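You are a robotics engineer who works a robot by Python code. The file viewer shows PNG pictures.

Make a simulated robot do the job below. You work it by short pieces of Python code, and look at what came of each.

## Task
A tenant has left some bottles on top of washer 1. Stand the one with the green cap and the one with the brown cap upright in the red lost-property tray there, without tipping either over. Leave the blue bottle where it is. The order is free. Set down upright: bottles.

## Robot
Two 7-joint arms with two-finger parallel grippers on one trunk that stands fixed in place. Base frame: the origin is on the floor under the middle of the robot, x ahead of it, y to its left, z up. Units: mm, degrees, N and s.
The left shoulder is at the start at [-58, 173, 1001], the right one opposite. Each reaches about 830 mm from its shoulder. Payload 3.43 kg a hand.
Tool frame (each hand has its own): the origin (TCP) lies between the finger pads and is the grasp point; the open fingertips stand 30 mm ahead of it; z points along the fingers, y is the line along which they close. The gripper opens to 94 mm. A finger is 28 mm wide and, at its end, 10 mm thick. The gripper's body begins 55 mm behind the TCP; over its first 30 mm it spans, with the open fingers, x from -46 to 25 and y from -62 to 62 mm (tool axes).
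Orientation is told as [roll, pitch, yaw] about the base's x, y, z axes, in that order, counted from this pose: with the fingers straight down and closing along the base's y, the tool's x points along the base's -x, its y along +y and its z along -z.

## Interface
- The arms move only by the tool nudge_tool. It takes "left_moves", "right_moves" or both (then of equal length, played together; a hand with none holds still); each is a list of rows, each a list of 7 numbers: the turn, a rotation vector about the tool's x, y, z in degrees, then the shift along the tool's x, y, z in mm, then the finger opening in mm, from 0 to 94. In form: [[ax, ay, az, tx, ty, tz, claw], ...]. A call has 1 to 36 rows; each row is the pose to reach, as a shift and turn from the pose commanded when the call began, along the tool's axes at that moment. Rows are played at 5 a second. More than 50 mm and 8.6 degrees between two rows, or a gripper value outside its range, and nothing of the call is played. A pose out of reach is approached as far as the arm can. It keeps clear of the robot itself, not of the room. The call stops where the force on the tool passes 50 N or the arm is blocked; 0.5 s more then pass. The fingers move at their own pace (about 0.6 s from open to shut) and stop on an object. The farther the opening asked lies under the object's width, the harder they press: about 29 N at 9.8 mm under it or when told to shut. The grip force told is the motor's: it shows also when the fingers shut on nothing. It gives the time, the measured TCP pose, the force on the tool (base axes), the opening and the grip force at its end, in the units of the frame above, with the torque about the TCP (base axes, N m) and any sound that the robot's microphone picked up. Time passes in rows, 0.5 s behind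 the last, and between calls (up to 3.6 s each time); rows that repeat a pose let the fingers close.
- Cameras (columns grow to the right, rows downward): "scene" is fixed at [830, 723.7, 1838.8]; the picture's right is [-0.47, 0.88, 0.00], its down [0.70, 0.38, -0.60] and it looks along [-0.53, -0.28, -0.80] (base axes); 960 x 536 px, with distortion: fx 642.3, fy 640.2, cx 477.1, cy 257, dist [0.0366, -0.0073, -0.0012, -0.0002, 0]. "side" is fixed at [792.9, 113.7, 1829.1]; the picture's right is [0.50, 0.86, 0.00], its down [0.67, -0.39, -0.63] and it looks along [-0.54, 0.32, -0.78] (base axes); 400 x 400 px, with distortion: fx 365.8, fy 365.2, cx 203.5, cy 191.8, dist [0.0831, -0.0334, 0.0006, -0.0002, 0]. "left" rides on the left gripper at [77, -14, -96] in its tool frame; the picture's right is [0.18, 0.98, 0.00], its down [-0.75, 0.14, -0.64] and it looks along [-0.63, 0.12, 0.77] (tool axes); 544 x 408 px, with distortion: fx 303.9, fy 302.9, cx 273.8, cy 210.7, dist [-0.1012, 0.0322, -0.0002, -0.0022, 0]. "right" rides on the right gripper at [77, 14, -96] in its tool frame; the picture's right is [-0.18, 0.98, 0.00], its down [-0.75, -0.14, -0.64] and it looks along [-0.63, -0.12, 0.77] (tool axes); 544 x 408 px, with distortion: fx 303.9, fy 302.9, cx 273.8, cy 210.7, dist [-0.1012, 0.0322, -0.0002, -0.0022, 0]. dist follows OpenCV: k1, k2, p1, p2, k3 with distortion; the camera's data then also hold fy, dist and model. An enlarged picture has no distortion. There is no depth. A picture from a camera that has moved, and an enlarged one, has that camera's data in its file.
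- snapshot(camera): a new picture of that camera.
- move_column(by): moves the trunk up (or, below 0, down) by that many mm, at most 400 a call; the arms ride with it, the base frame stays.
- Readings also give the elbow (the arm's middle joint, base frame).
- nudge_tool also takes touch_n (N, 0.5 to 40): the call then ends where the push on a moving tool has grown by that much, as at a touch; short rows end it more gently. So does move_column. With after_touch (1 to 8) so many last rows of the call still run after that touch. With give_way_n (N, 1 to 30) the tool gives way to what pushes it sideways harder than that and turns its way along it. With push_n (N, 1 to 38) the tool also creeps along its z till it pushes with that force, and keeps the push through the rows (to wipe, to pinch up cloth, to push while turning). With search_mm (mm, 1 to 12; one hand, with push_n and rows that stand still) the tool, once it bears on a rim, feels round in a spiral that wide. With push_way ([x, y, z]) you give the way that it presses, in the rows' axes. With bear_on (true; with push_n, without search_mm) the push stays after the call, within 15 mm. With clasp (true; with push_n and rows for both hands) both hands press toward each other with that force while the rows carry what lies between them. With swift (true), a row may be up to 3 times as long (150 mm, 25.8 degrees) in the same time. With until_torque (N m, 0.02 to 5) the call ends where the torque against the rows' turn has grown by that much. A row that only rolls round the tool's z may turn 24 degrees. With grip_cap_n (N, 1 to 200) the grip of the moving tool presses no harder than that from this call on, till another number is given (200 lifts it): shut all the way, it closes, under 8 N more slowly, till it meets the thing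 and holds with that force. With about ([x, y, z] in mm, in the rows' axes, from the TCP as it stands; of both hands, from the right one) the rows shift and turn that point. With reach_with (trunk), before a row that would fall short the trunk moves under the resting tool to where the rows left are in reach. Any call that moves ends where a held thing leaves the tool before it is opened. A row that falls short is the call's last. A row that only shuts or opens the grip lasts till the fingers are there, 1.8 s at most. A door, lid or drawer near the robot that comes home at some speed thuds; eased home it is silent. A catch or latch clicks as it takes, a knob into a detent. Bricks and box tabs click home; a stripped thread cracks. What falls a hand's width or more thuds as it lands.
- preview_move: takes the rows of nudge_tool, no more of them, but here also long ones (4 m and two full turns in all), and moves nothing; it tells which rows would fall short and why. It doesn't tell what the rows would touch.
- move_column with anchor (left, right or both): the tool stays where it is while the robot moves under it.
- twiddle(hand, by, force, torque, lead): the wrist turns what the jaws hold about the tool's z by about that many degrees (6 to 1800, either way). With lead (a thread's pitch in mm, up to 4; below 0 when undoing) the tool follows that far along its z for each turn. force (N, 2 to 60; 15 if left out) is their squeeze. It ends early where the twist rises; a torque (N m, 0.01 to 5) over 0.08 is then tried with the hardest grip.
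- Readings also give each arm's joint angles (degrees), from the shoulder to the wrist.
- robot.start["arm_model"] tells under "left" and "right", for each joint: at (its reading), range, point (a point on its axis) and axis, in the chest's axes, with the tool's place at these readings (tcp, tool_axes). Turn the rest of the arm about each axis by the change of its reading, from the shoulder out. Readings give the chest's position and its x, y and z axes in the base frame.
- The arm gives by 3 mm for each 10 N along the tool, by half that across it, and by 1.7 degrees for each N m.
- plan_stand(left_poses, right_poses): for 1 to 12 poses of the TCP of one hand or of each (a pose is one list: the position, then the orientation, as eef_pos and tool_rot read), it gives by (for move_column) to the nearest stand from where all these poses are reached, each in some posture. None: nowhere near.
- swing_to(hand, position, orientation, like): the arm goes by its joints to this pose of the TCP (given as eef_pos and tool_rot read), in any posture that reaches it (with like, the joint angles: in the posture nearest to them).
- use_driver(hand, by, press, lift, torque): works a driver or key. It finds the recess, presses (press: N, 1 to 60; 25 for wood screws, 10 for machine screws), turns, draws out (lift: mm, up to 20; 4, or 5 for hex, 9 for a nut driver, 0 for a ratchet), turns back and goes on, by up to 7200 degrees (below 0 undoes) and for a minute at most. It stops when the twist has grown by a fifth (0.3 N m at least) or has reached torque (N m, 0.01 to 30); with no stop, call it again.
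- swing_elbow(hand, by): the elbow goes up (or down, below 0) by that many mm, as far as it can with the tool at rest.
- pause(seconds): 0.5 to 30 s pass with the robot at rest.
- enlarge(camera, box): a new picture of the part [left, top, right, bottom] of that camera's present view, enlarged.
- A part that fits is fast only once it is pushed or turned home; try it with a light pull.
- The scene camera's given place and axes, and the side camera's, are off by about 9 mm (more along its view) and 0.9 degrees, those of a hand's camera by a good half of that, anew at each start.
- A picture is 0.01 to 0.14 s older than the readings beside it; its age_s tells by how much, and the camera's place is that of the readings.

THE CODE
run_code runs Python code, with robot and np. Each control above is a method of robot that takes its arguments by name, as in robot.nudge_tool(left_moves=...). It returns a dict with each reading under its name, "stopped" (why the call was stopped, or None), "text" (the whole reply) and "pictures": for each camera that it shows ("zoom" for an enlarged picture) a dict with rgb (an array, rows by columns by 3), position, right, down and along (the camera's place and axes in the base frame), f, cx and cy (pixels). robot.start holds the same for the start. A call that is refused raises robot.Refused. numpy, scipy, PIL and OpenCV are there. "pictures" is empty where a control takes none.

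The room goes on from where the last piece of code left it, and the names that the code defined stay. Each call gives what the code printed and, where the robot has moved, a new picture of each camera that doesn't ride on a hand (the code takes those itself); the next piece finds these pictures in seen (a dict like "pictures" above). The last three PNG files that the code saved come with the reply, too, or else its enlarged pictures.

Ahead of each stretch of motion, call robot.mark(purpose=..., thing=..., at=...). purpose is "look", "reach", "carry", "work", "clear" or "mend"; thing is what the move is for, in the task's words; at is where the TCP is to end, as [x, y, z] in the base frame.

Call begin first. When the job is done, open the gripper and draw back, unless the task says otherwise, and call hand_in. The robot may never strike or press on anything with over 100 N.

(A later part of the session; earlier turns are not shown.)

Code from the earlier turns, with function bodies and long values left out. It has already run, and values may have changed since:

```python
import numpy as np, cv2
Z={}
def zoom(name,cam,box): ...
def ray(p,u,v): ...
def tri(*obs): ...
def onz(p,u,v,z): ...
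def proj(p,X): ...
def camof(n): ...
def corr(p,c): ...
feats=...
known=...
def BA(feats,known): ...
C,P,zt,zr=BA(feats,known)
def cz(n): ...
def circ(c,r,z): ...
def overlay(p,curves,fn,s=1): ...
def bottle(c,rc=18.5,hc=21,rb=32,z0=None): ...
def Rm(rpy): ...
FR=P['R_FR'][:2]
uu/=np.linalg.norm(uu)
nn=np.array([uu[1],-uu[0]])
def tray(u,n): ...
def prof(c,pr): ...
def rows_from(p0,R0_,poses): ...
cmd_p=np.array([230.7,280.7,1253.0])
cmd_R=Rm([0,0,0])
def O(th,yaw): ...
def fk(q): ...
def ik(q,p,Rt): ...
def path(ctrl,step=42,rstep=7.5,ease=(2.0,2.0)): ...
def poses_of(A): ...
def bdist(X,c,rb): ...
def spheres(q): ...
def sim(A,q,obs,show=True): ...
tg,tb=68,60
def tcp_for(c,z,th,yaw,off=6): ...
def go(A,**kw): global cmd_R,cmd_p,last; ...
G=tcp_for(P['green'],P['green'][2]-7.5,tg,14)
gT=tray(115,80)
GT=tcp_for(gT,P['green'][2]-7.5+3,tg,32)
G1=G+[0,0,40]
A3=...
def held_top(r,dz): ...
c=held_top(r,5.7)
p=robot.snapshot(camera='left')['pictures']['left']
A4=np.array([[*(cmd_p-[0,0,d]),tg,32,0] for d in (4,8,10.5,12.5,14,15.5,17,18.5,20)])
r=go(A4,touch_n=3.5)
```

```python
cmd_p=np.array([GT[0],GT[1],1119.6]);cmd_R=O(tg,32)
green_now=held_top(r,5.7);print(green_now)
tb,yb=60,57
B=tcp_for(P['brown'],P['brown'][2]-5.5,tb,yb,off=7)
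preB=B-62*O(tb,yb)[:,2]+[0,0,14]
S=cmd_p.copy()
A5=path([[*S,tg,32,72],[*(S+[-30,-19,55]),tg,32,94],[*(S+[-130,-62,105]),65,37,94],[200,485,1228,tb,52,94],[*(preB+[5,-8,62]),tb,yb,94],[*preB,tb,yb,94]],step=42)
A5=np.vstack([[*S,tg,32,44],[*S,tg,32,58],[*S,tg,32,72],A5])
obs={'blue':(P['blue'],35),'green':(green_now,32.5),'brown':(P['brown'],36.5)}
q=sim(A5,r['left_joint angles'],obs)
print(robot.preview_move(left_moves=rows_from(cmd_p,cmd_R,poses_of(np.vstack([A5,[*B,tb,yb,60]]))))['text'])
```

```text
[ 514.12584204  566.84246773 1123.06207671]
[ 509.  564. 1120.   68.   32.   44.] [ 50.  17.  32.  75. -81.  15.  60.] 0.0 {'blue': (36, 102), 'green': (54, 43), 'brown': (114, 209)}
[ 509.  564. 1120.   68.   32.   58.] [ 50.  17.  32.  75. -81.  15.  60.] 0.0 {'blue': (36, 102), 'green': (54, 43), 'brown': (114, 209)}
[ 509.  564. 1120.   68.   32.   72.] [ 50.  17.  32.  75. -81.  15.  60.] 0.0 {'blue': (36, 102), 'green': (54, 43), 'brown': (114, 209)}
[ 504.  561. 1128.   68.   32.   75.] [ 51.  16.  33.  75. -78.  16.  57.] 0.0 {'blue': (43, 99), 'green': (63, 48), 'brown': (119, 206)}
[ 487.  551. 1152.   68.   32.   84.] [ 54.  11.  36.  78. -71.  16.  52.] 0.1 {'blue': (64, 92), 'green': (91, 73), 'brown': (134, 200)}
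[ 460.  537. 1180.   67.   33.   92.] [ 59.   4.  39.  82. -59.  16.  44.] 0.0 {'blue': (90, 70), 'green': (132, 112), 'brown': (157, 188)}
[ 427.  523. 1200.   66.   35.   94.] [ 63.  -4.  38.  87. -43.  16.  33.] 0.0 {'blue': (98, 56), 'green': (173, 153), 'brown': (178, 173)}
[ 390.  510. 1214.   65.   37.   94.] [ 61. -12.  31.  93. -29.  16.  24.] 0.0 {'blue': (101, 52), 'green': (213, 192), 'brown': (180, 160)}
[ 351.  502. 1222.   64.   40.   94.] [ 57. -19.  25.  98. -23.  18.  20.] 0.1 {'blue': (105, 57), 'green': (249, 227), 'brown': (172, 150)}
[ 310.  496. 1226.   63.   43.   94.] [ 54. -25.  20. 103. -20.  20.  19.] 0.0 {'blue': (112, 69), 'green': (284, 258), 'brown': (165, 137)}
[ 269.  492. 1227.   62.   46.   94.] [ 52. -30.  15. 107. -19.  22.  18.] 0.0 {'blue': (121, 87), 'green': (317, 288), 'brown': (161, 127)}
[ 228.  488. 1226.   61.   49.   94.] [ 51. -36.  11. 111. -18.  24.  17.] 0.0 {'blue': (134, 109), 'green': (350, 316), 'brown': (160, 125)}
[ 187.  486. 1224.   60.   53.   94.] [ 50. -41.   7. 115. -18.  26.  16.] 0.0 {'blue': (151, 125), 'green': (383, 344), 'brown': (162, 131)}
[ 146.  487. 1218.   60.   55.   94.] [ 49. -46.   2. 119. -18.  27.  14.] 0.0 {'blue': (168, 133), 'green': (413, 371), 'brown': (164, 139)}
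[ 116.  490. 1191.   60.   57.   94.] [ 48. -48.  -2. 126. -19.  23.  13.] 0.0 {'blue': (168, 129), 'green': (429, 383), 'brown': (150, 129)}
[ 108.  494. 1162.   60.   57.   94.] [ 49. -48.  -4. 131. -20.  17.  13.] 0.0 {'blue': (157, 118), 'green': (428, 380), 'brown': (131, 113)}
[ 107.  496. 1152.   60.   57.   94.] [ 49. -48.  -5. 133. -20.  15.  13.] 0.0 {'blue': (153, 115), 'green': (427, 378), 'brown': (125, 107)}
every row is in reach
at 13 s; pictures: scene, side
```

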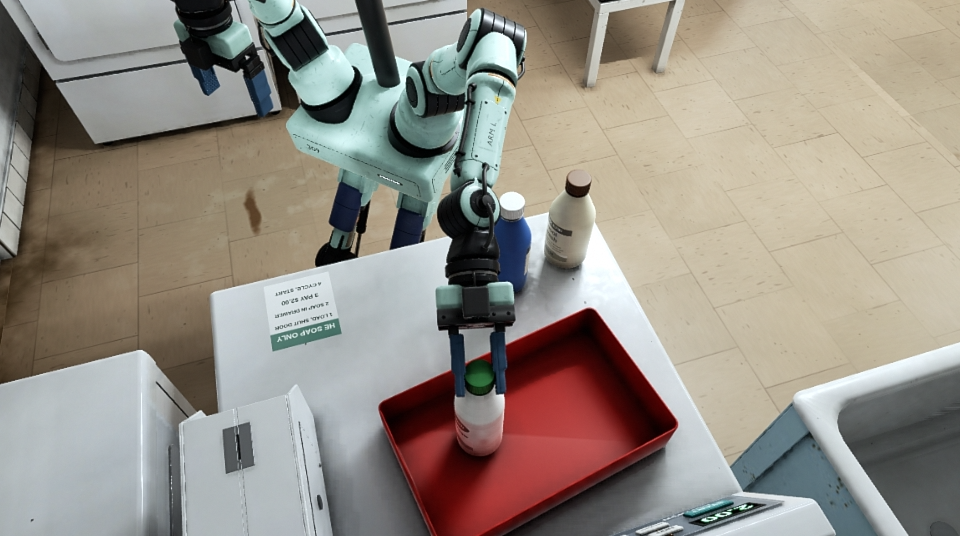

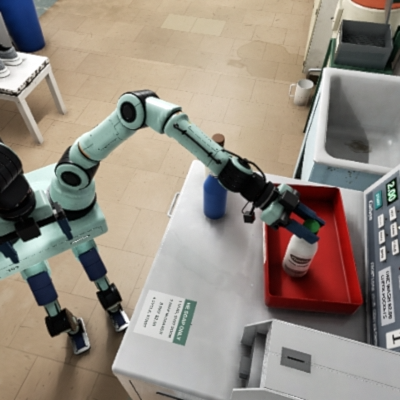

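```python
S1=S+[-38,-24,55]
robot.mark(purpose='clear',thing='bottle with the green cap',at=[float(x) for x in S1.round(1)])
A5a=np.vstack([[*S,tg,32,46],[*S,tg,32,68],path([[*S,tg,32,72],[*S1,tg,32,94]],step=42,ease=(2,0))])
r=go(A5a)
if r and r['stopped'] is None:
    robot.mark(purpose='reach',thing='bottle with the brown cap',at=[float(x) for x in B.round(1)])
    A5b=path([[*S1,tg,32,94],[*(S+[-110,-58,105]),65,37,94],[200,485,1228,tb,52,94],[*(preB+[5,-8,62]),tb,yb,94],[*preB,tb,yb,94]],step=42,ease=(1.2,2))
    r=go(A5b)
p=robot.snapshot(camera='left')['pictures']['left'];Z['L5']=p
overlay(cz('L5'),prof(P['brown'],[(0,19),(20,19.3),(72,36.5)]),'o1.png',2)
```

```text
t: 14.7
left_eef_pos: [471.1, 540.8, 1173.6]
left_tool_rot: [0.1, -68.1, 31.8]
left_ft_force: [0.7, -0.1, 0.2]
left_wrist_torque: [-0.03, 0.01, 0.0]
left_finger_gap: 94.0
left_finger_force: 0.1
left_joint angles: [57.5, 6.3, 37.4, 81.1, -61.8, 15.0, 45.2]
left_elbow: [34.7, 321.1, 1274.0]
right_eef_pos: [295.7, 30.9, 1199.8]
right_tool_rot: [0.0, 0.0, -0.1]
right_ft_force: [0.4, -0.5, 0.5]
right_wrist_torque: [0.0, -0.01, -0.02]
right_finger_gap: 94.2
right_finger_force: 0.0
right_joint angles: [-56.9, 24.1, -11.7, 59.0, -15.7, 105.4, 41.2]
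right_elbow: [81.5, -144.6, 1293.3]
left joints allow a turn about the tool's z of: [220.0, -130.0]
trunk travel left (down, up): [-278.0, 57.0]
chest position: [-88.6, 0.3, 1004.8]
chest axes: [[0.9895, 0.0, -0.1448], [0.0, 1.0, -0.0002], [0.1448, 0.0002, 0.9895]]
t: 17.6
left_eef_pos: [108.7, 495.7, 1151.2]
left_tool_rot: [0.0, -60.3, 56.6]
left_ft_force: [0.3, 0.2, -0.7]
left_wrist_torque: [0.01, 0.0, 0.01]
left_finger_gap: 94.0
left_finger_force: 0.1
left_joint angles: [47.0, -48.1, -5.6, 133.0, -26.7, 14.5, 18.4]
left_elbow: [-164.8, 108.0, 1300.9]
right_eef_pos: [295.4, 30.6, 1199.9]
right_tool_rot: [0.0, 0.0, -0.1]
right_ft_force: [-0.6, -0.3, 0.1]
right_wrist_torque: [-0.02, 0.01, -0.06]
right_finger_gap: 94.2
right_finger_force: 0.0
right_joint angles: [-56.9, 24.1, -11.7, 59.0, -15.7, 105.4, 41.2]
right_elbow: [81.2, -144.1, 1292.4]
left joints allow a turn about the tool's z of: [230.0, -100.0]
trunk travel left (down, up): [-278.0, 57.0]
chest position: [-88.8, 0.1, 1004.8]
chest axes: [[0.9895, 0.0, -0.1446], [0.0, 1.0, 0.0], [0.1446, 0.0, 0.9895]]
at 18 s; pictures: scene, side, o1.png
```

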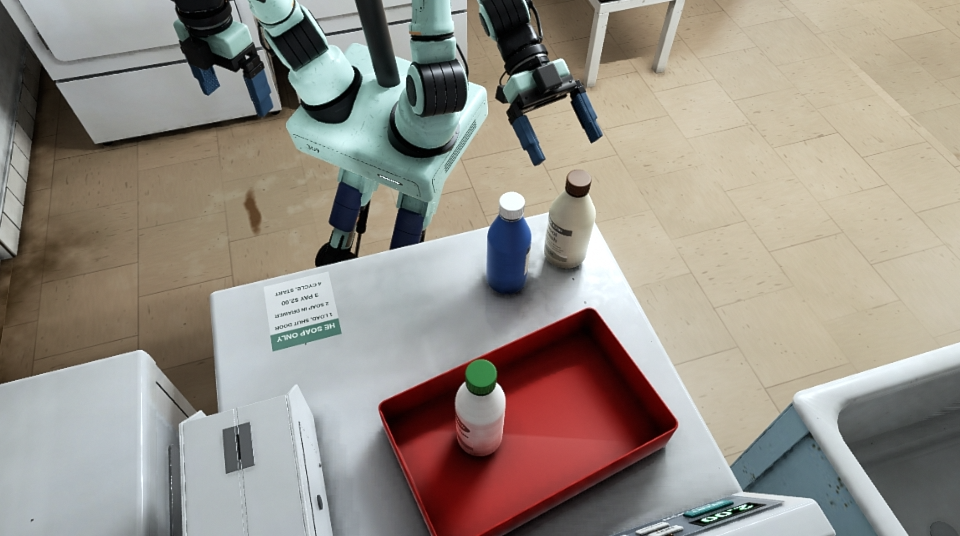

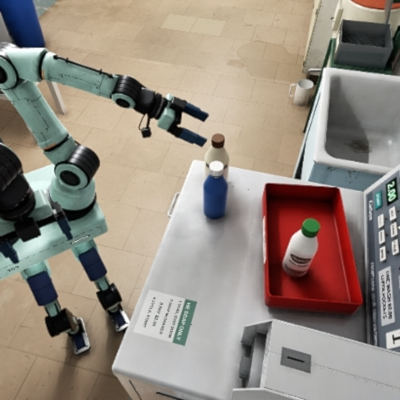

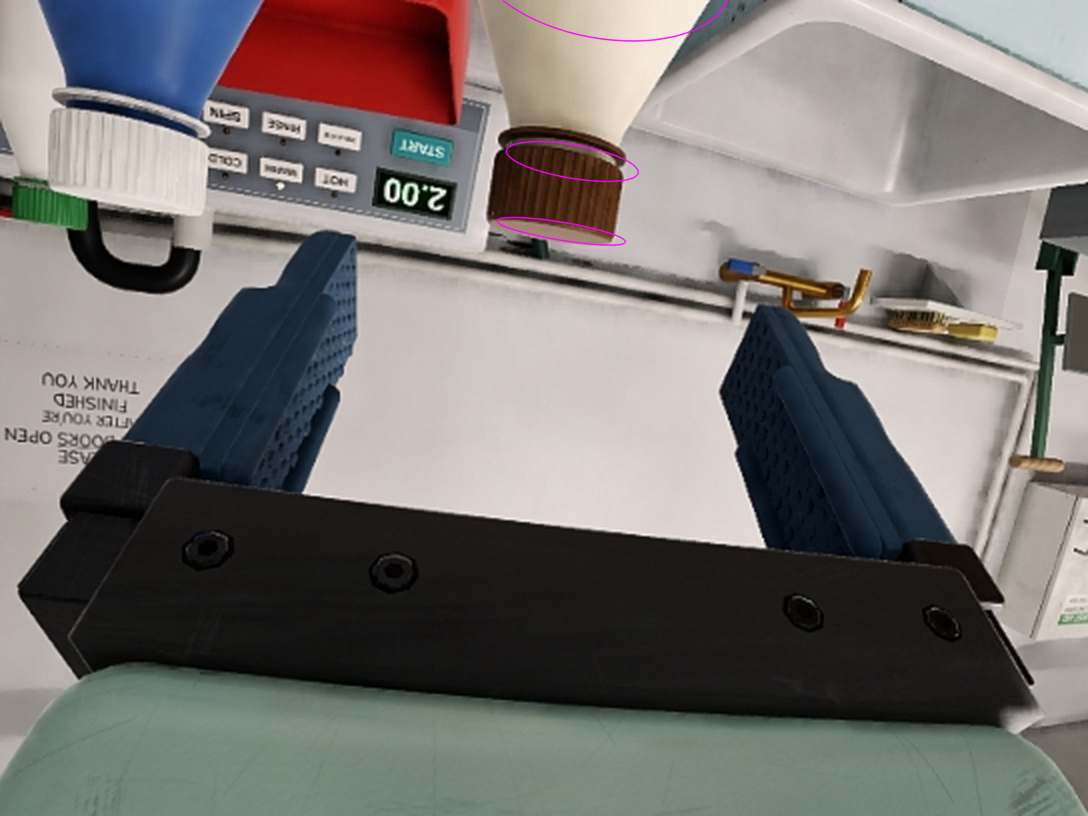

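```python
h=lambda x:(x+.5)/2-.5
feats['green'].append(('L1',h(550.5),h(257)))
feats['brown'].append(('L5',h(551),h(229)))
feats['blue'].append(('L5',h(125),h(202)))
import io,contextlib
C,P2,zt2,zr2=BA(feats,known)
overlay(cz('L5'),prof(P2['brown'],[(0,19),(20,19.3),(72,36.5)])+prof(P2['blue'],[(0,19),(20,19.3)]),'o1.png',2)
# where the green cap sat when held, in tool axes
c=np.array([419.5,285.8,1116.5]);Rr=Rm([-0.1,-67.9,14.3]);print(Rr.T@(P2['green']-c))
overlay(cz('L2'),prof(P2['green'],[(0,19),(20,19.3),(24.5,18.6)]),'o2.png',2)
```

```text
green sc_g [0.3 0.3] [ 424.4  286.3 1120.7]
green si_g [-0.1 -0.2] [ 424.4  286.3 1120.7]
green L1 [-0.6  0.2] [ 424.4  286.3 1120.7]
brown sc_b [-0.2 -0.1] [ 141.8  544.8 1110.1]
brown si_b [0.3 0.4] [ 141.8  544.8 1110.1]
brown L5 [0.4 0.3] [ 141.8  544.8 1110.1]
blue sc_b [ 0.2 -0.5] [ 242.   477.8 1120.8]
blue si_b [0.2 0.4] [ 242.   477.8 1120.8]
blue l_b [-0.1  0.2] [ 242.   477.8 1120.8]
blue L5 [ 0.1 -0.3] [ 242.   477.8 1120.8]
T_spotA sc_b [-0.1 -0. ] [188.8 580.1 919.7]
T_spotA si_b [0.1 0.2] [188.8 580.1 919.7]
T_spotA l_b [ 0.2 -0.1] [188.8 580.1 919.7]
T_spotB sc_t [-0.6  0.3] [224.1 615.9 919.6]
T_spotB si_b [ 0.1 -0.6] [224.1 615.9 919.6]
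T_spotB l_b [0.1 0. ] [224.1 615.9 919.6]
T_c2 si_g [-0.3 -0.2] [373.1 198.4 919.5]
T_c2 l_g [-0.1  0.2] [373.1 198.4 919.5]
T_c2 r_g [0.2 0.1] [373.1 198.4 919.5]
T_c1 sc_g [0.  0.2] [450.8 121.3 919.7]
T_c1 r_g [-0.1 -0.2] [450.8 121.3 919.7]
T_c3 si_g [-0.1  0.2] [464.2 290.6 919.7]
T_c3 sc_g [0.1 0. ] [464.2 290.6 919.7]
T_c4 l_g [-0.3 -0.1] [542.1 212.8 919.7]
T_c4 SC [0.5 0.5] [542.1 212.8 919.7]
R_FL sc_t [ 0.1 -0. ] [274.  635.4 989. ]
R_FL si_t [-0.1  0.3] [274.  635.4 989. ]
R_BL sc_t [-0.1  0.7] [394.9 810.7 989.1]
R_BL si_t [-1.  -0.8] [394.9 810.7 989.1]
R_FR sc_t [ 0.  -0.7] [562.3 435.1 988.7]
R_FR si_t [0.9 0.5] [562.3 435.1 988.7]
lf_r sc_h [-0.3 -1.9]
lf_r si_h [-0.9 -4.6]
lf_l sc_h [-0.7 -0.1]
lf_l si_h [ 1.1 -0.6]
rf_r sc_h [0.5 0.1]
rf_l sc_h [-0.8 -0.4]
zt,zr [919.6507894  988.94679019] [1.86129845 2.27740316] sd [1.3 1.2 1.3 1.2 1.6 1.2 1.1 1.2 1.4]
{'scene': array([ 1.97,  1.07,  8.8 , -0.34,  0.46,  0.17]), 'side': array([ 2.51, -0.17,  0.87, -0.15,  0.12, -0.08]), 'left': array([-1.09,  3.06, -1.58, -0.13, -0.03,  0.18]), 'right': array([ 0.67, -0.46, -0.99,  0.07,  0.06,  0.04])}
[-5.67306402 -0.74487137  2.92383766]
at 18 s; pictures: o1.png, o2.png
```

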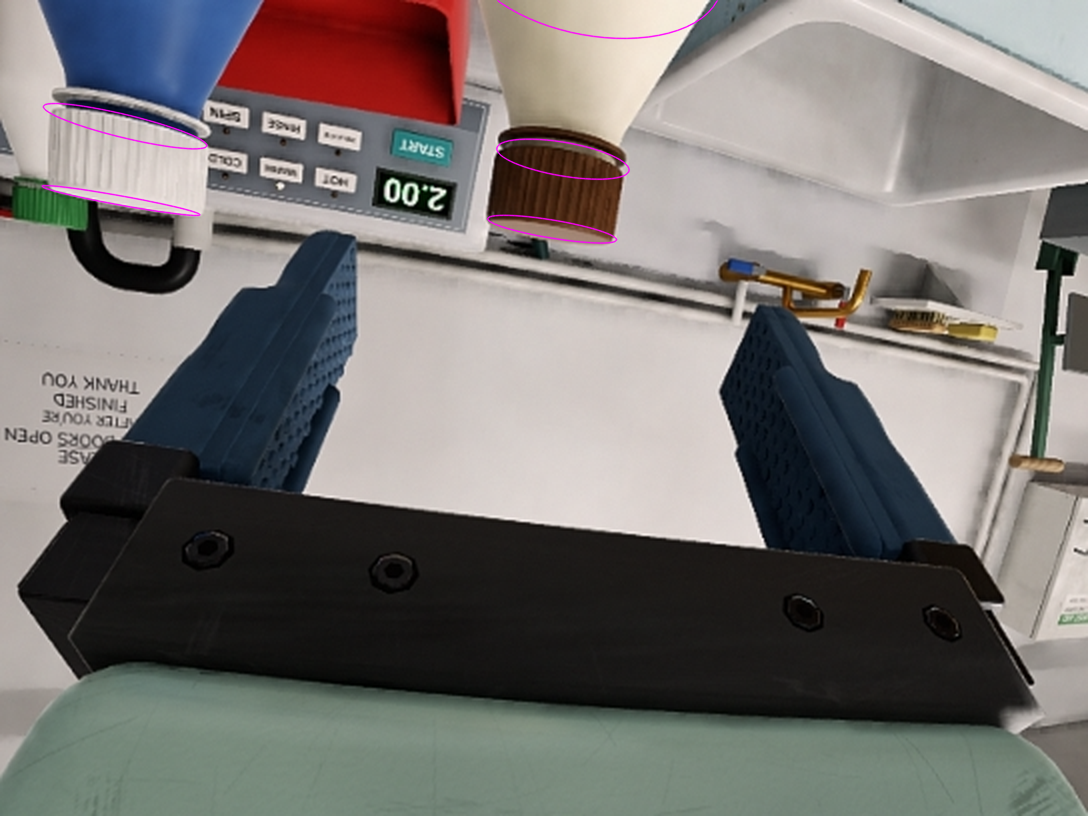

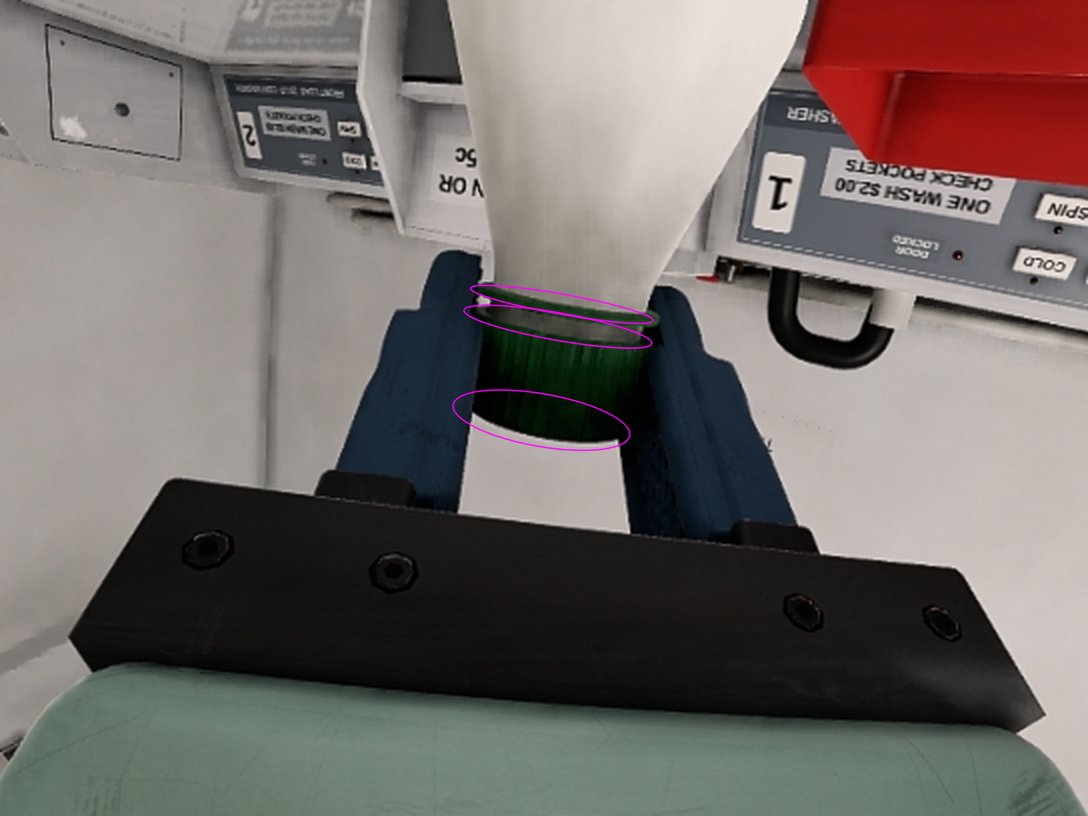

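```python
P.update(brown=P2['brown'],blue=P2['blue']);zt,zr=zt2,zr2
B=tcp_for(P['brown']+[-0.3,0.3,0],P['brown'][2]-6.5,tb,yb,off=7)
robot.mark(purpose='reach',thing='bottle with the brown cap',at=[float(x) for x in B.round(1)])
A6=path([[*preB,tb,yb,94],[*B,tb,yb,58]],step=25)
A6=np.vstack([A6,[*B,tb,yb,50],[*B,tb,yb,42],[*B,tb,yb,34],[*B,tb,yb,0]])
r=go(A6);rB=r
p=robot.snapshot(camera='left')['pictures']['left'];Z['L6']=p
overlay(cz('L6'),prof(P['brown'],[(0,19),(20,19.3)]),'o1.png',2)
zoom('sc_b2','scene',[480,130,640,300]);zoom('si_b2','side',[160,110,270,220]);
```

```text
t: 20.6
left_eef_pos: [140.4, 539.4, 1105.1]
left_tool_rot: [-0.4, -60.1, 57.6]
left_ft_force: [0.3, -0.5, -0.1]
left_mean force: [-0.22, 0.27, 0.33]
left_wrist_torque: [-0.06, -0.08, 0.02]
left_finger_gap: 36.5
left_finger_force: 28.9
left_joint angles: [53.7, -34.6, -3.9, 132.3, -26.7, 0.9, 20.6]
left_elbow: [-105.1, 154.6, 1320.1]
right_eef_pos: [295.3, 30.7, 1199.9]
right_tool_rot: [0.0, 0.0, -0.1]
right_ft_force: [-0.3, 0.7, -0.1]
right_mean force: [-0.01, -0.14, -0.13]
right_wrist_torque: [-0.01, 0.02, -0.02]
right_finger_gap: 94.2
right_finger_force: 0.1
right_joint angles: [-56.9, 24.1, -11.7, 59.0, -15.7, 105.4, 41.2]
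right_elbow: [83.5, -142.0, 1291.9]
left joints allow a turn about the tool's z of: [250.0, -260.0]
trunk travel left (down, up): [-278.0, 57.0]
chest position: [-88.9, 0.1, 1004.8]
chest axes: [[0.9895, 0.0, -0.1445], [0.0, 1.0, 0.0], [0.1445, 0.0, 0.9895]]
sc_b2 (538, 960, 3) {'position': array([ 830. ,  723.7, 1838.8]), 'right': array([-0.4723,  0.8815,  0.    ]), 'down': array([ 0.7046,  0.3775, -0.6008]), 'along': array([-0.5296, -0.2837, -0.7994]), 'f': 2028.3, 'cx': 218.6, 'cy': 401.4, 'age_s': 0.113}
si_b2 (400, 400, 3) {'position': array([ 792.9,  113.7, 1829.1]), 'right': array([0.5018, 0.865 , 0.    ]), 'down': array([ 0.6718, -0.3897, -0.6299]), 'along': array([-0.5449,  0.3161, -0.7766]), 'f': 1331.3, 'cx': 158.2, 'cy': 297.1, 'age_s': 0.091}
at 21 s; pictures: scene, side, o1.png, sc_b2.png, si_b2.png
```

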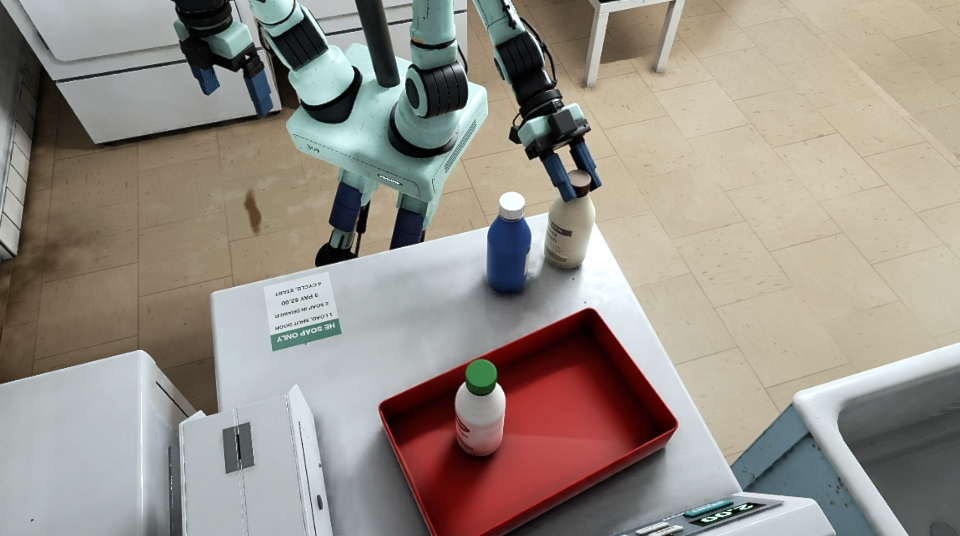

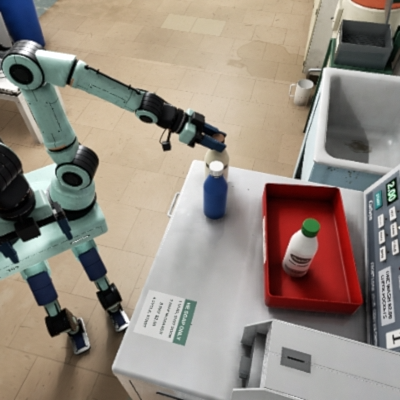

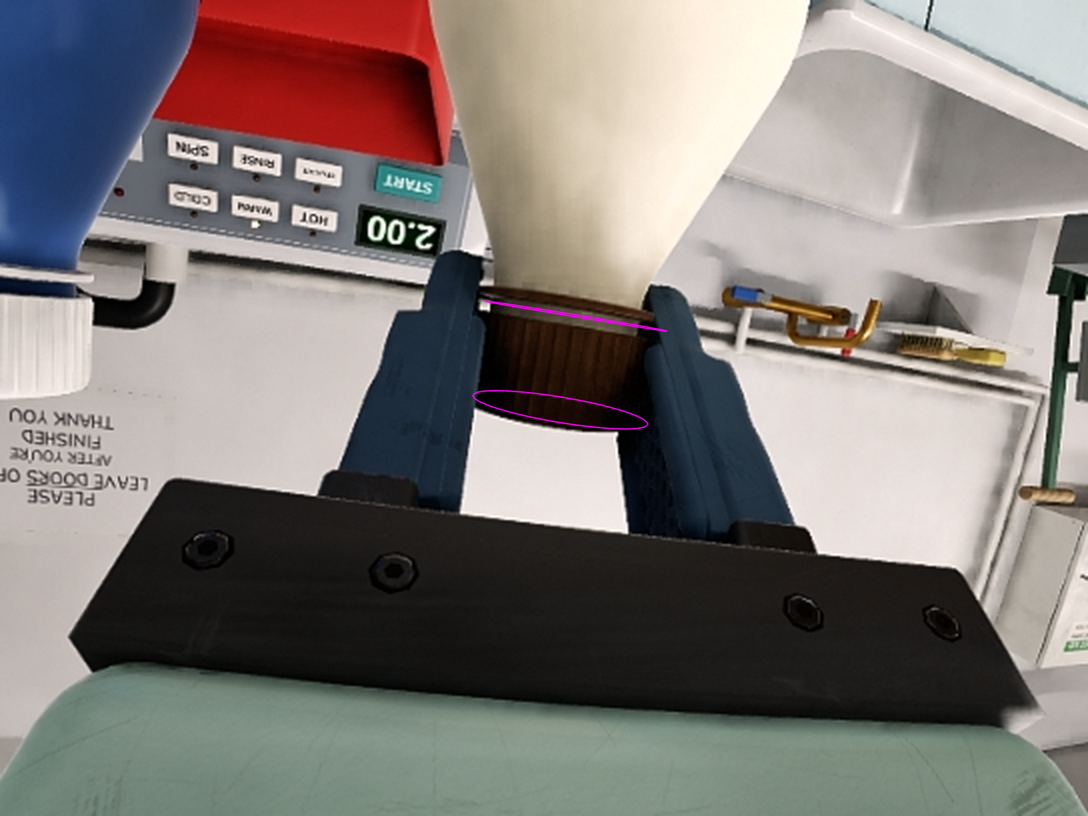

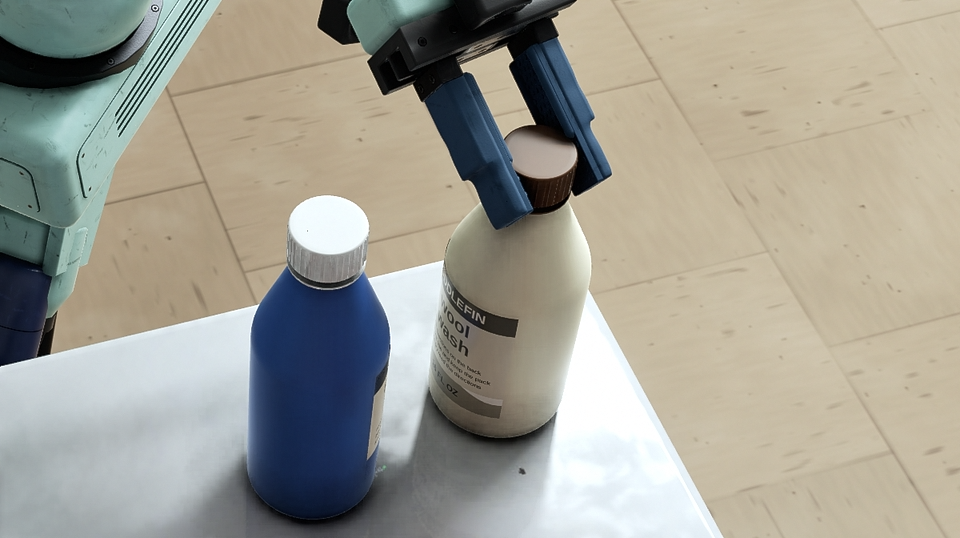

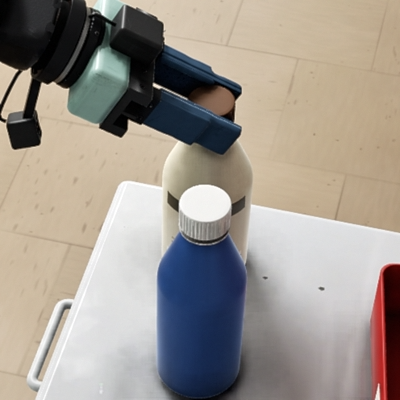

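```python
yt=47
bT=tray(248,80)
BT=tcp_for(bT,P['brown'][2]-6.5+3-2,tb,yt,off=7)
B1=B+[0,0,40]
A7=path([[*B1,tb,yb,0],[*(B+[8,20,104]),tb,yb,0],[270,612,B[2]+104,tb,53,0],[BT[0],BT[1],B[2]+98,tb,yt,0],[*(BT+[0,0,75]),tb,yt,0],[*(BT+[0,0,12]),tb,yt,0]],step=36)
obs={'blue':(P['blue'],35),'green':(green_now,32.5)}
q=sim(A7,r['left_joint angles'],obs)
for a in A7:
    c=a[:3]+7*O(a[3],a[4])[:,2];print('u,n,bottom-rim',((c[:2]-FR)@uu).round(),((c[:2]-FR)@nn).round(),(a[2]-B[2]+zt-zr).round(),'gap blue',round(np.linalg.norm(c[:2]-P['blue'][:2])-71.5),'gap green',round(np.linalg.norm(c[:2]-green_now[:2])-69))
print(robot.preview_move(left_moves=rows_from(cmd_p,cmd_R,poses_of(A7)))['text'])
```

```text
[ 140.  543. 1155.   60.   57.    0.] [ 47. -37.  -6. 124. -28.  13.  20.] 0.0 {'blue': (118, 73), 'green': (383, 336)}
[ 147.  552. 1179.   60.   57.    0.] [ 44. -36.  -6. 118. -27.  17.  19.] 0.0 {'blue': (125, 81), 'green': (380, 335)}
[ 169.  567. 1202.   60.   56.    0.] [ 42. -32.  -6. 110. -26.  21.  18.] 0.0 {'blue': (127, 90), 'green': (364, 322)}
[ 200.  583. 1211.   60.   55.    0.] [ 42. -26.  -4. 104. -26.  23.  19.] 0.0 {'blue': (119, 78), 'green': (337, 296)}
[ 233.  596. 1211.   60.   54.    0.] [ 42. -21.  -2.  98. -26.  23.  20.] 0.0 {'blue': (108, 56), 'green': (306, 265)}
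[ 267.  608. 1210.   60.   53.    0.] [ 43. -15.  -0.  92. -27.  24.  21.] 0.0 {'blue': (103, 40), 'green': (276, 233)}
[ 301.  617. 1209.   60.   51.    0.] [ 42.  -9.   2.  86. -28.  26.  21.] 0.0 {'blue': (101, 35), 'green': (246, 202)}
[ 336.  625. 1208.   60.   50.    0.] [ 42.  -4.   4.  79. -29.  27.  22.] 0.0 {'blue': (104, 36), 'green': (216, 173)}
[ 371.  632. 1205.   60.   48.    0.] [ 41.   2.   6.  71. -30.  30.  21.] 0.0 {'blue': (112, 46), 'green': (187, 143)}
[ 400.  638. 1191.   60.   47.    0.] [ 40.   8.   7.  66. -31.  30.  22.] 0.0 {'blue': (109, 56), 'green': (157, 113)}
[ 400.  638. 1156.   60.   47.    0.] [ 39.   7.   5.  73. -36.  24.  27.] 0.0 {'blue': (80, 42), 'green': (137, 95)}
[ 400.  638. 1129.   60.   47.    0.] [ 38.   8.   2.  77. -41.  19.  33.] 0.1 {'blue': (56, 41), 'green': (126, 88)}
[ 400.  638. 1120.   60.   47.    0.] [ 38.   8.   2.  78. -43.  18.  35.] 0.0 {'blue': (47, 38), 'green': (123, 87)}
u,n,bottom-rim 409.0 -147.0 -21.0 gap blue 50 gap green 303
u,n,bottom-rim 408.0 -135.0 3.0 gap blue 49 gap green 294
u,n,bottom-rim 398.0 -110.0 26.0 gap blue 46 gap green 272
u,n,bottom-rim 381.0 -80.0 34.0 gap blue 45 gap green 242
u,n,bottom-rim 362.0 -50.0 35.0 gap blue 52 gap green 210
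u,n,bottom-rim 340.0 -21.0 34.0 gap blue 66 gap green 179
u,n,bottom-rim 318.0 7.0 33.0 gap blue 86 gap green 147
u,n,bottom-rim 293.0 33.0 32.0 gap blue 110 gap green 116
u,n,bottom-rim 269.0 59.0 29.0 gap blue 136 gap green 87
u,n,bottom-rim 248.0 80.0 15.0 gap blue 160 gap green 65
u,n,bottom-rim 248.0 80.0 -21.0 gap blue 160 gap green 65
u,n,bottom-rim 248.0 80.0 -47.0 gap blue 160 gap green 65
u,n,bottom-rim 248.0 80.0 -56.0 gap blue 160 gap green 65
every row is in reach
at 21 s; pictures: scene, side
```

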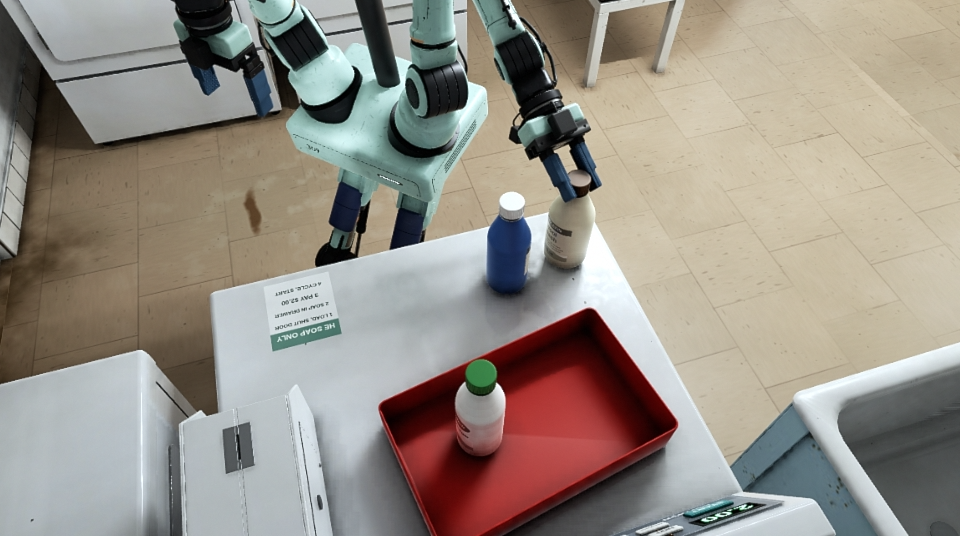

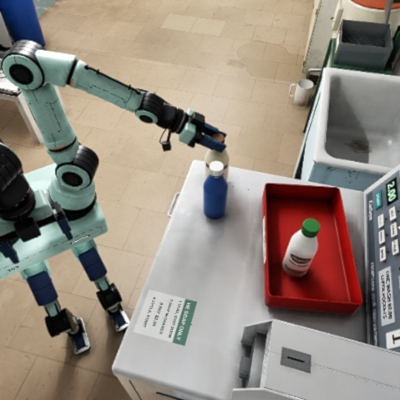

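```python
bT=tray(248,86)
BT=tcp_for(bT,P['brown'][2]-6.5+3-2,tb,yt,off=7)
A7=path([[*B1,tb,yb,0],[*(B+[8,20,104]),tb,yb,0],[270,612,B[2]+104,tb,53,0],[BT[0],BT[1],B[2]+98,tb,yt,0],[*(BT+[0,0,75]),tb,yt,0],[*(BT+[0,0,12]),tb,yt,0]],step=36)
pv=robot.preview_move(left_moves=rows_from(cmd_p,cmd_R,poses_of(A7)))['text'];print(pv)
assert 'every row' in pv
robot.mark(purpose='carry',thing='bottle with the brown cap',at=[float(x) for x in BT.round(1)])
r=go(path([[*B,tb,yb,0],[*B1,tb,yb,0]],step=25))
Z['L7']=robot.snapshot(camera='left')['pictures']['left']
def capspan(p):
    col=p['rgb'][120:240,272:284].astype(float).mean((1,2));i=np.where(col<60)[0];return i.min()+120,i.max()+120
s6,s7=capspan(Z['L6']),capspan(Z['L7']);print(s6,s7)
if r['stopped'] is None and r['left_ft_force'][2]<-2 and abs(s6[0]-s7[0])<=2 and abs(s6[1]-s7[1])<=2:
    r=go(A7)
c=np.array(r['left_eef_pos'])+Rm(r['left_tool_rot'])@Rm(rB['left_tool_rot']).T@(P['brown']-rB['left_eef_pos']);print(c)
Z['L8']=robot.snapshot(camera='left')['pictures']['left']
overlay(cz('L8'),prof(c,[(0,19),(20,19.3)]),'o1.png',2)
zoom('sc_b4','scene',[420,170,700,470]);overlay(cz('sc_b4'),prof(c,[(0,19),(188,36.5)]),'sc_b4.png')
zoom('si_b4','side',[190,130,370,310]);overlay(cz('si_b4'),prof(c,[(0,19),(188,36.5)]),'si_b4.png',2)
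```

```text
every row is in reach
t: 22.0
left_eef_pos: [139.3, 540.6, 1145.3]
left_tool_rot: [-0.1, -60.0, 57.3]
left_ft_force: [0.8, 0.4, -6.2]
left_wrist_torque: [-0.04, 0.05, -0.01]
left_finger_gap: 36.5
left_finger_force: 27.8
left_joint angles: [48.7, -37.2, -5.4, 126.2, -26.3, 10.4, 19.2]
left_elbow: [-126.1, 150.7, 1317.9]
right_eef_pos: [295.5, 31.1, 1199.9]
right_tool_rot: [0.0, 0.0, -0.1]
right_ft_force: [0.3, -0.4, -0.3]
right_wrist_torque: [0.0, 0.0, -0.02]
right_finger_gap: 94.2
right_finger_force: 0.1
right_joint angles: [-56.9, 24.1, -11.7, 58.9, -15.7, 105.4, 41.2]
right_elbow: [83.5, -142.0, 1291.9]
left joints allow a turn about the tool's z of: [230.0, -240.0]
trunk travel left (down, up): [-278.0, 57.0]
chest position: [-88.7, 0.4, 1004.8]
chest axes: [[0.9895, 0.0, -0.1447], [0.0, 1.0, -0.0003], [0.1447, 0.0003, 0.9895]]
(np.int64(147), np.int64(213)) (np.int64(147), np.int64(213))
t: 26.0
left_eef_pos: [403.6, 644.1, 1120.0]
left_tool_rot: [-0.1, -60.2, 47.0]
left_ft_force: [-0.8, 0.9, -5.9]
left_wrist_torque: [-0.04, 0.01, -0.01]
left_finger_gap: 36.5
left_finger_force: 28.0
left_joint angles: [37.7, 9.2, 1.1, 76.8, -40.4, 17.7, 32.9]
left_elbow: [48.9, 328.3, 1264.0]
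right_eef_pos: [295.7, 31.1, 1199.8]
right_tool_rot: [0.0, 0.0, -0.1]
right_ft_force: [-0.3, 0.2, 0.7]
right_wrist_torque: [0.01, -0.03, -0.03]
right_finger_gap: 94.2
right_finger_force: 0.2
right_joint angles: [-56.9, 24.1, -11.7, 59.0, -15.7, 105.4, 41.2]
right_elbow: [83.5, -142.0, 1291.9]
left joints allow a turn about the tool's z of: [220.0, -220.0]
trunk travel left (down, up): [-278.0, 57.0]
chest position: [-88.6, 0.5, 1004.8]
chest axes: [[0.9895, -0.0001, -0.1448], [0.0, 1.0, -0.0004], [0.1448, 0.0004, 0.9895]]
[ 405.92488326  649.13475284 1124.97674494]
sc_b4 (538, 960, 3) {'position': array([ 830. ,  723.7, 1838.8]), 'right': array([-0.4723,  0.8815,  0.    ]), 'down': array([ 0.7046,  0.3775, -0.6008]), 'along': array([-0.5296, -0.2837, -0.7994]), 'f': 1150.6, 'cx': 332.3, 'cy': 156.0, 'age_s': 0.107}
si_b4 (400, 400, 3) {'position': array([ 792.9,  113.7, 1829.1]), 'right': array([0.5018, 0.865 , 0.    ]), 'down': array([ 0.6718, -0.3897, -0.6299]), 'along': array([-0.5449,  0.3161, -0.7766]), 'f': 816.9, 'cx': 31.9, 'cy': 137.9, 'age_s': 0.085}
at 26 s; pictures: scene, side, o1.png, sc_b4.png, si_b4.png
```

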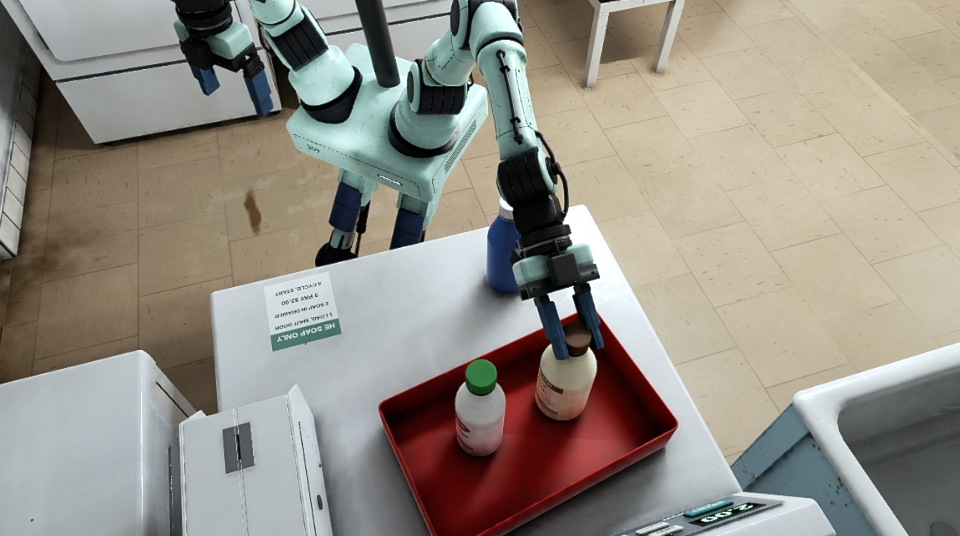

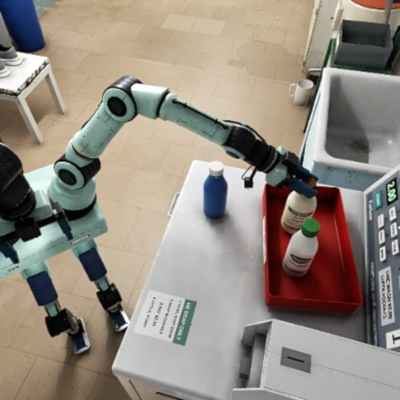

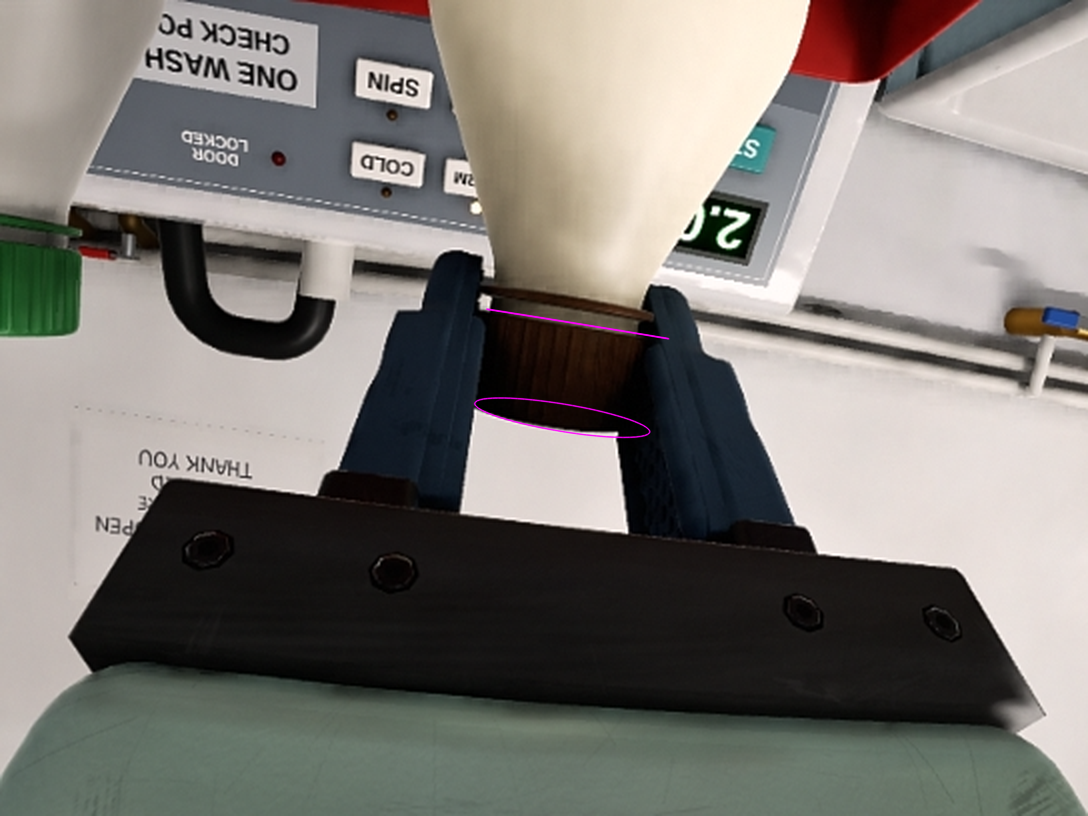

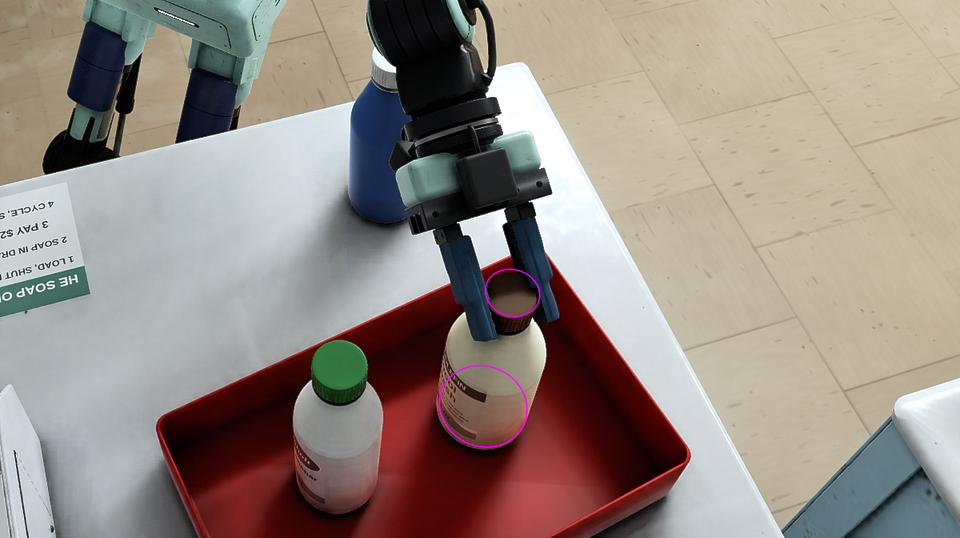

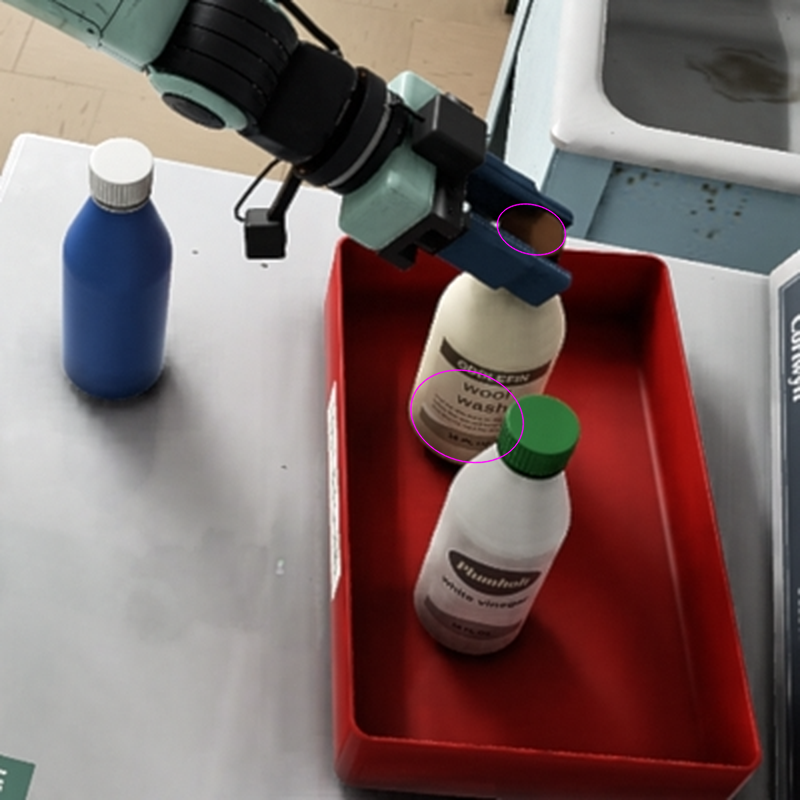

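```python
A8=np.array([[*(cmd_p-[0,0,d]),tb,yt,0] for d in (4,7.5,10,11.5,13,14.5,16,17.5,19)])
r=go(A8,touch_n=4.5)
S=np.array([BT[0],BT[1],r['left_eef_pos'][2]]);cmd_p=S.copy();cmd_R=O(tb,yt)
brown_now=np.array(r['left_eef_pos'])+Rm(r['left_tool_rot'])@Rm(rB['left_tool_rot']).T@(P['brown']-rB['left_eef_pos'])
E=S+[-62,-70,145]
A9=np.vstack([[*S,tb,yt,46],[*S,tb,yt,68],path([[*S,tb,yt,72],[*(S+[-6,-7,85]),tb,yt,94],[*E,tb,yt,94]],step=42)])
q=sim(A9,r['left_joint angles'],{'blue':(P['blue'],35),'green':(green_now,32.5),'brown':(brown_now,36.5)})
```

```text
t: 27.9
left_eef_pos: [403.2, 642.2, 1109.9]
left_tool_rot: [-0.1, -60.2, 46.9]
left_ft_force: [0.3, 0.3, -3.2]
left_wrist_torque: [0.0, -0.01, 0.0]
left_finger_gap: 36.5
left_finger_force: 28.2
left_joint angles: [36.7, 9.3, -0.6, 78.6, -42.8, 15.8, 35.8]
left_elbow: [48.9, 328.3, 1264.0]
right_eef_pos: [295.5, 30.9, 1199.8]
right_tool_rot: [0.0, 0.0, -0.1]
right_ft_force: [0.3, 1.0, 0.4]
right_wrist_torque: [0.0, 0.0, -0.01]
right_finger_gap: 94.2
right_finger_force: 0.1
right_joint angles: [-56.9, 24.1, -11.7, 59.0, -15.7, 105.4, 41.2]
right_elbow: [77.3, -142.4, 1294.0]
left joints allow a turn about the tool's z of: [220.0, -220.0]
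trunk travel left (down, up): [-278.0, 57.0]
chest position: [-88.7, 0.3, 1004.8]
chest axes: [[0.9895, 0.0, -0.1447], [0.0, 1.0, -0.0002], [0.1447, 0.0002, 0.9895]]
stopped in row 7 (left hand): the force on the tool changed by as much as was asked; the commanded pose now lies on the row's line, as far along as the tool got
[ 404.  643. 1110.   60.   47.   46.] [ 36.  10.  -1.  78. -43.  16.  36.] 0.0 {'blue': (39, 40), 'green': (116, 80), 'brown': (52, 41)}
[ 404.  643. 1110.   60.   47.   68.] [ 36.  10.  -1.  78. -43.  16.  36.] 0.0 {'blue': (39, 40), 'green': (116, 80), 'brown': (52, 41)}
[ 403.  642. 1119.   60.   47.   74.] [ 37.   9.   1.  77. -41.  18.  34.] 0.0 {'blue': (47, 42), 'green': (120, 84), 'brown': (58, 43)}
[ 399.  638. 1145.   60.   47.   80.] [ 38.   7.   3.  75. -37.  21.  29.] 0.0 {'blue': (70, 39), 'green': (133, 92), 'brown': (79, 59)}
[ 390.  627. 1177.   60.   47.   87.] [ 38.   4.   4.  74. -34.  26.  26.] 0.0 {'blue': (92, 36), 'green': (158, 115), 'brown': (112, 91)}
[ 376.  612. 1207.   60.   47.   91.] [ 38.   1.   5.  74. -33.  30.  24.] 0.0 {'blue': (108, 43), 'green': (187, 146), 'brown': (148, 126)}
[ 360.  594. 1233.   60.   47.   93.] [ 37.  -4.   6.  75. -32.  33.  24.] 0.0 {'blue': (125, 60), 'green': (218, 178), 'brown': (183, 162)}
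[ 346.  579. 1250.   60.   47.   94.] [ 37.  -7.   7.  77. -32.  35.  24.] 0.0 {'blue': (138, 75), 'green': (242, 203), 'brown': (209, 188)}
[ 342.  573. 1255.   60.   47.   94.] [ 36.  -8.   7.  78. -32.  36.  24.] 0.1 {'blue': (142, 80), 'green': (250, 212), 'brown': (218, 197)}
at 28 s; pictures: scene, side
```

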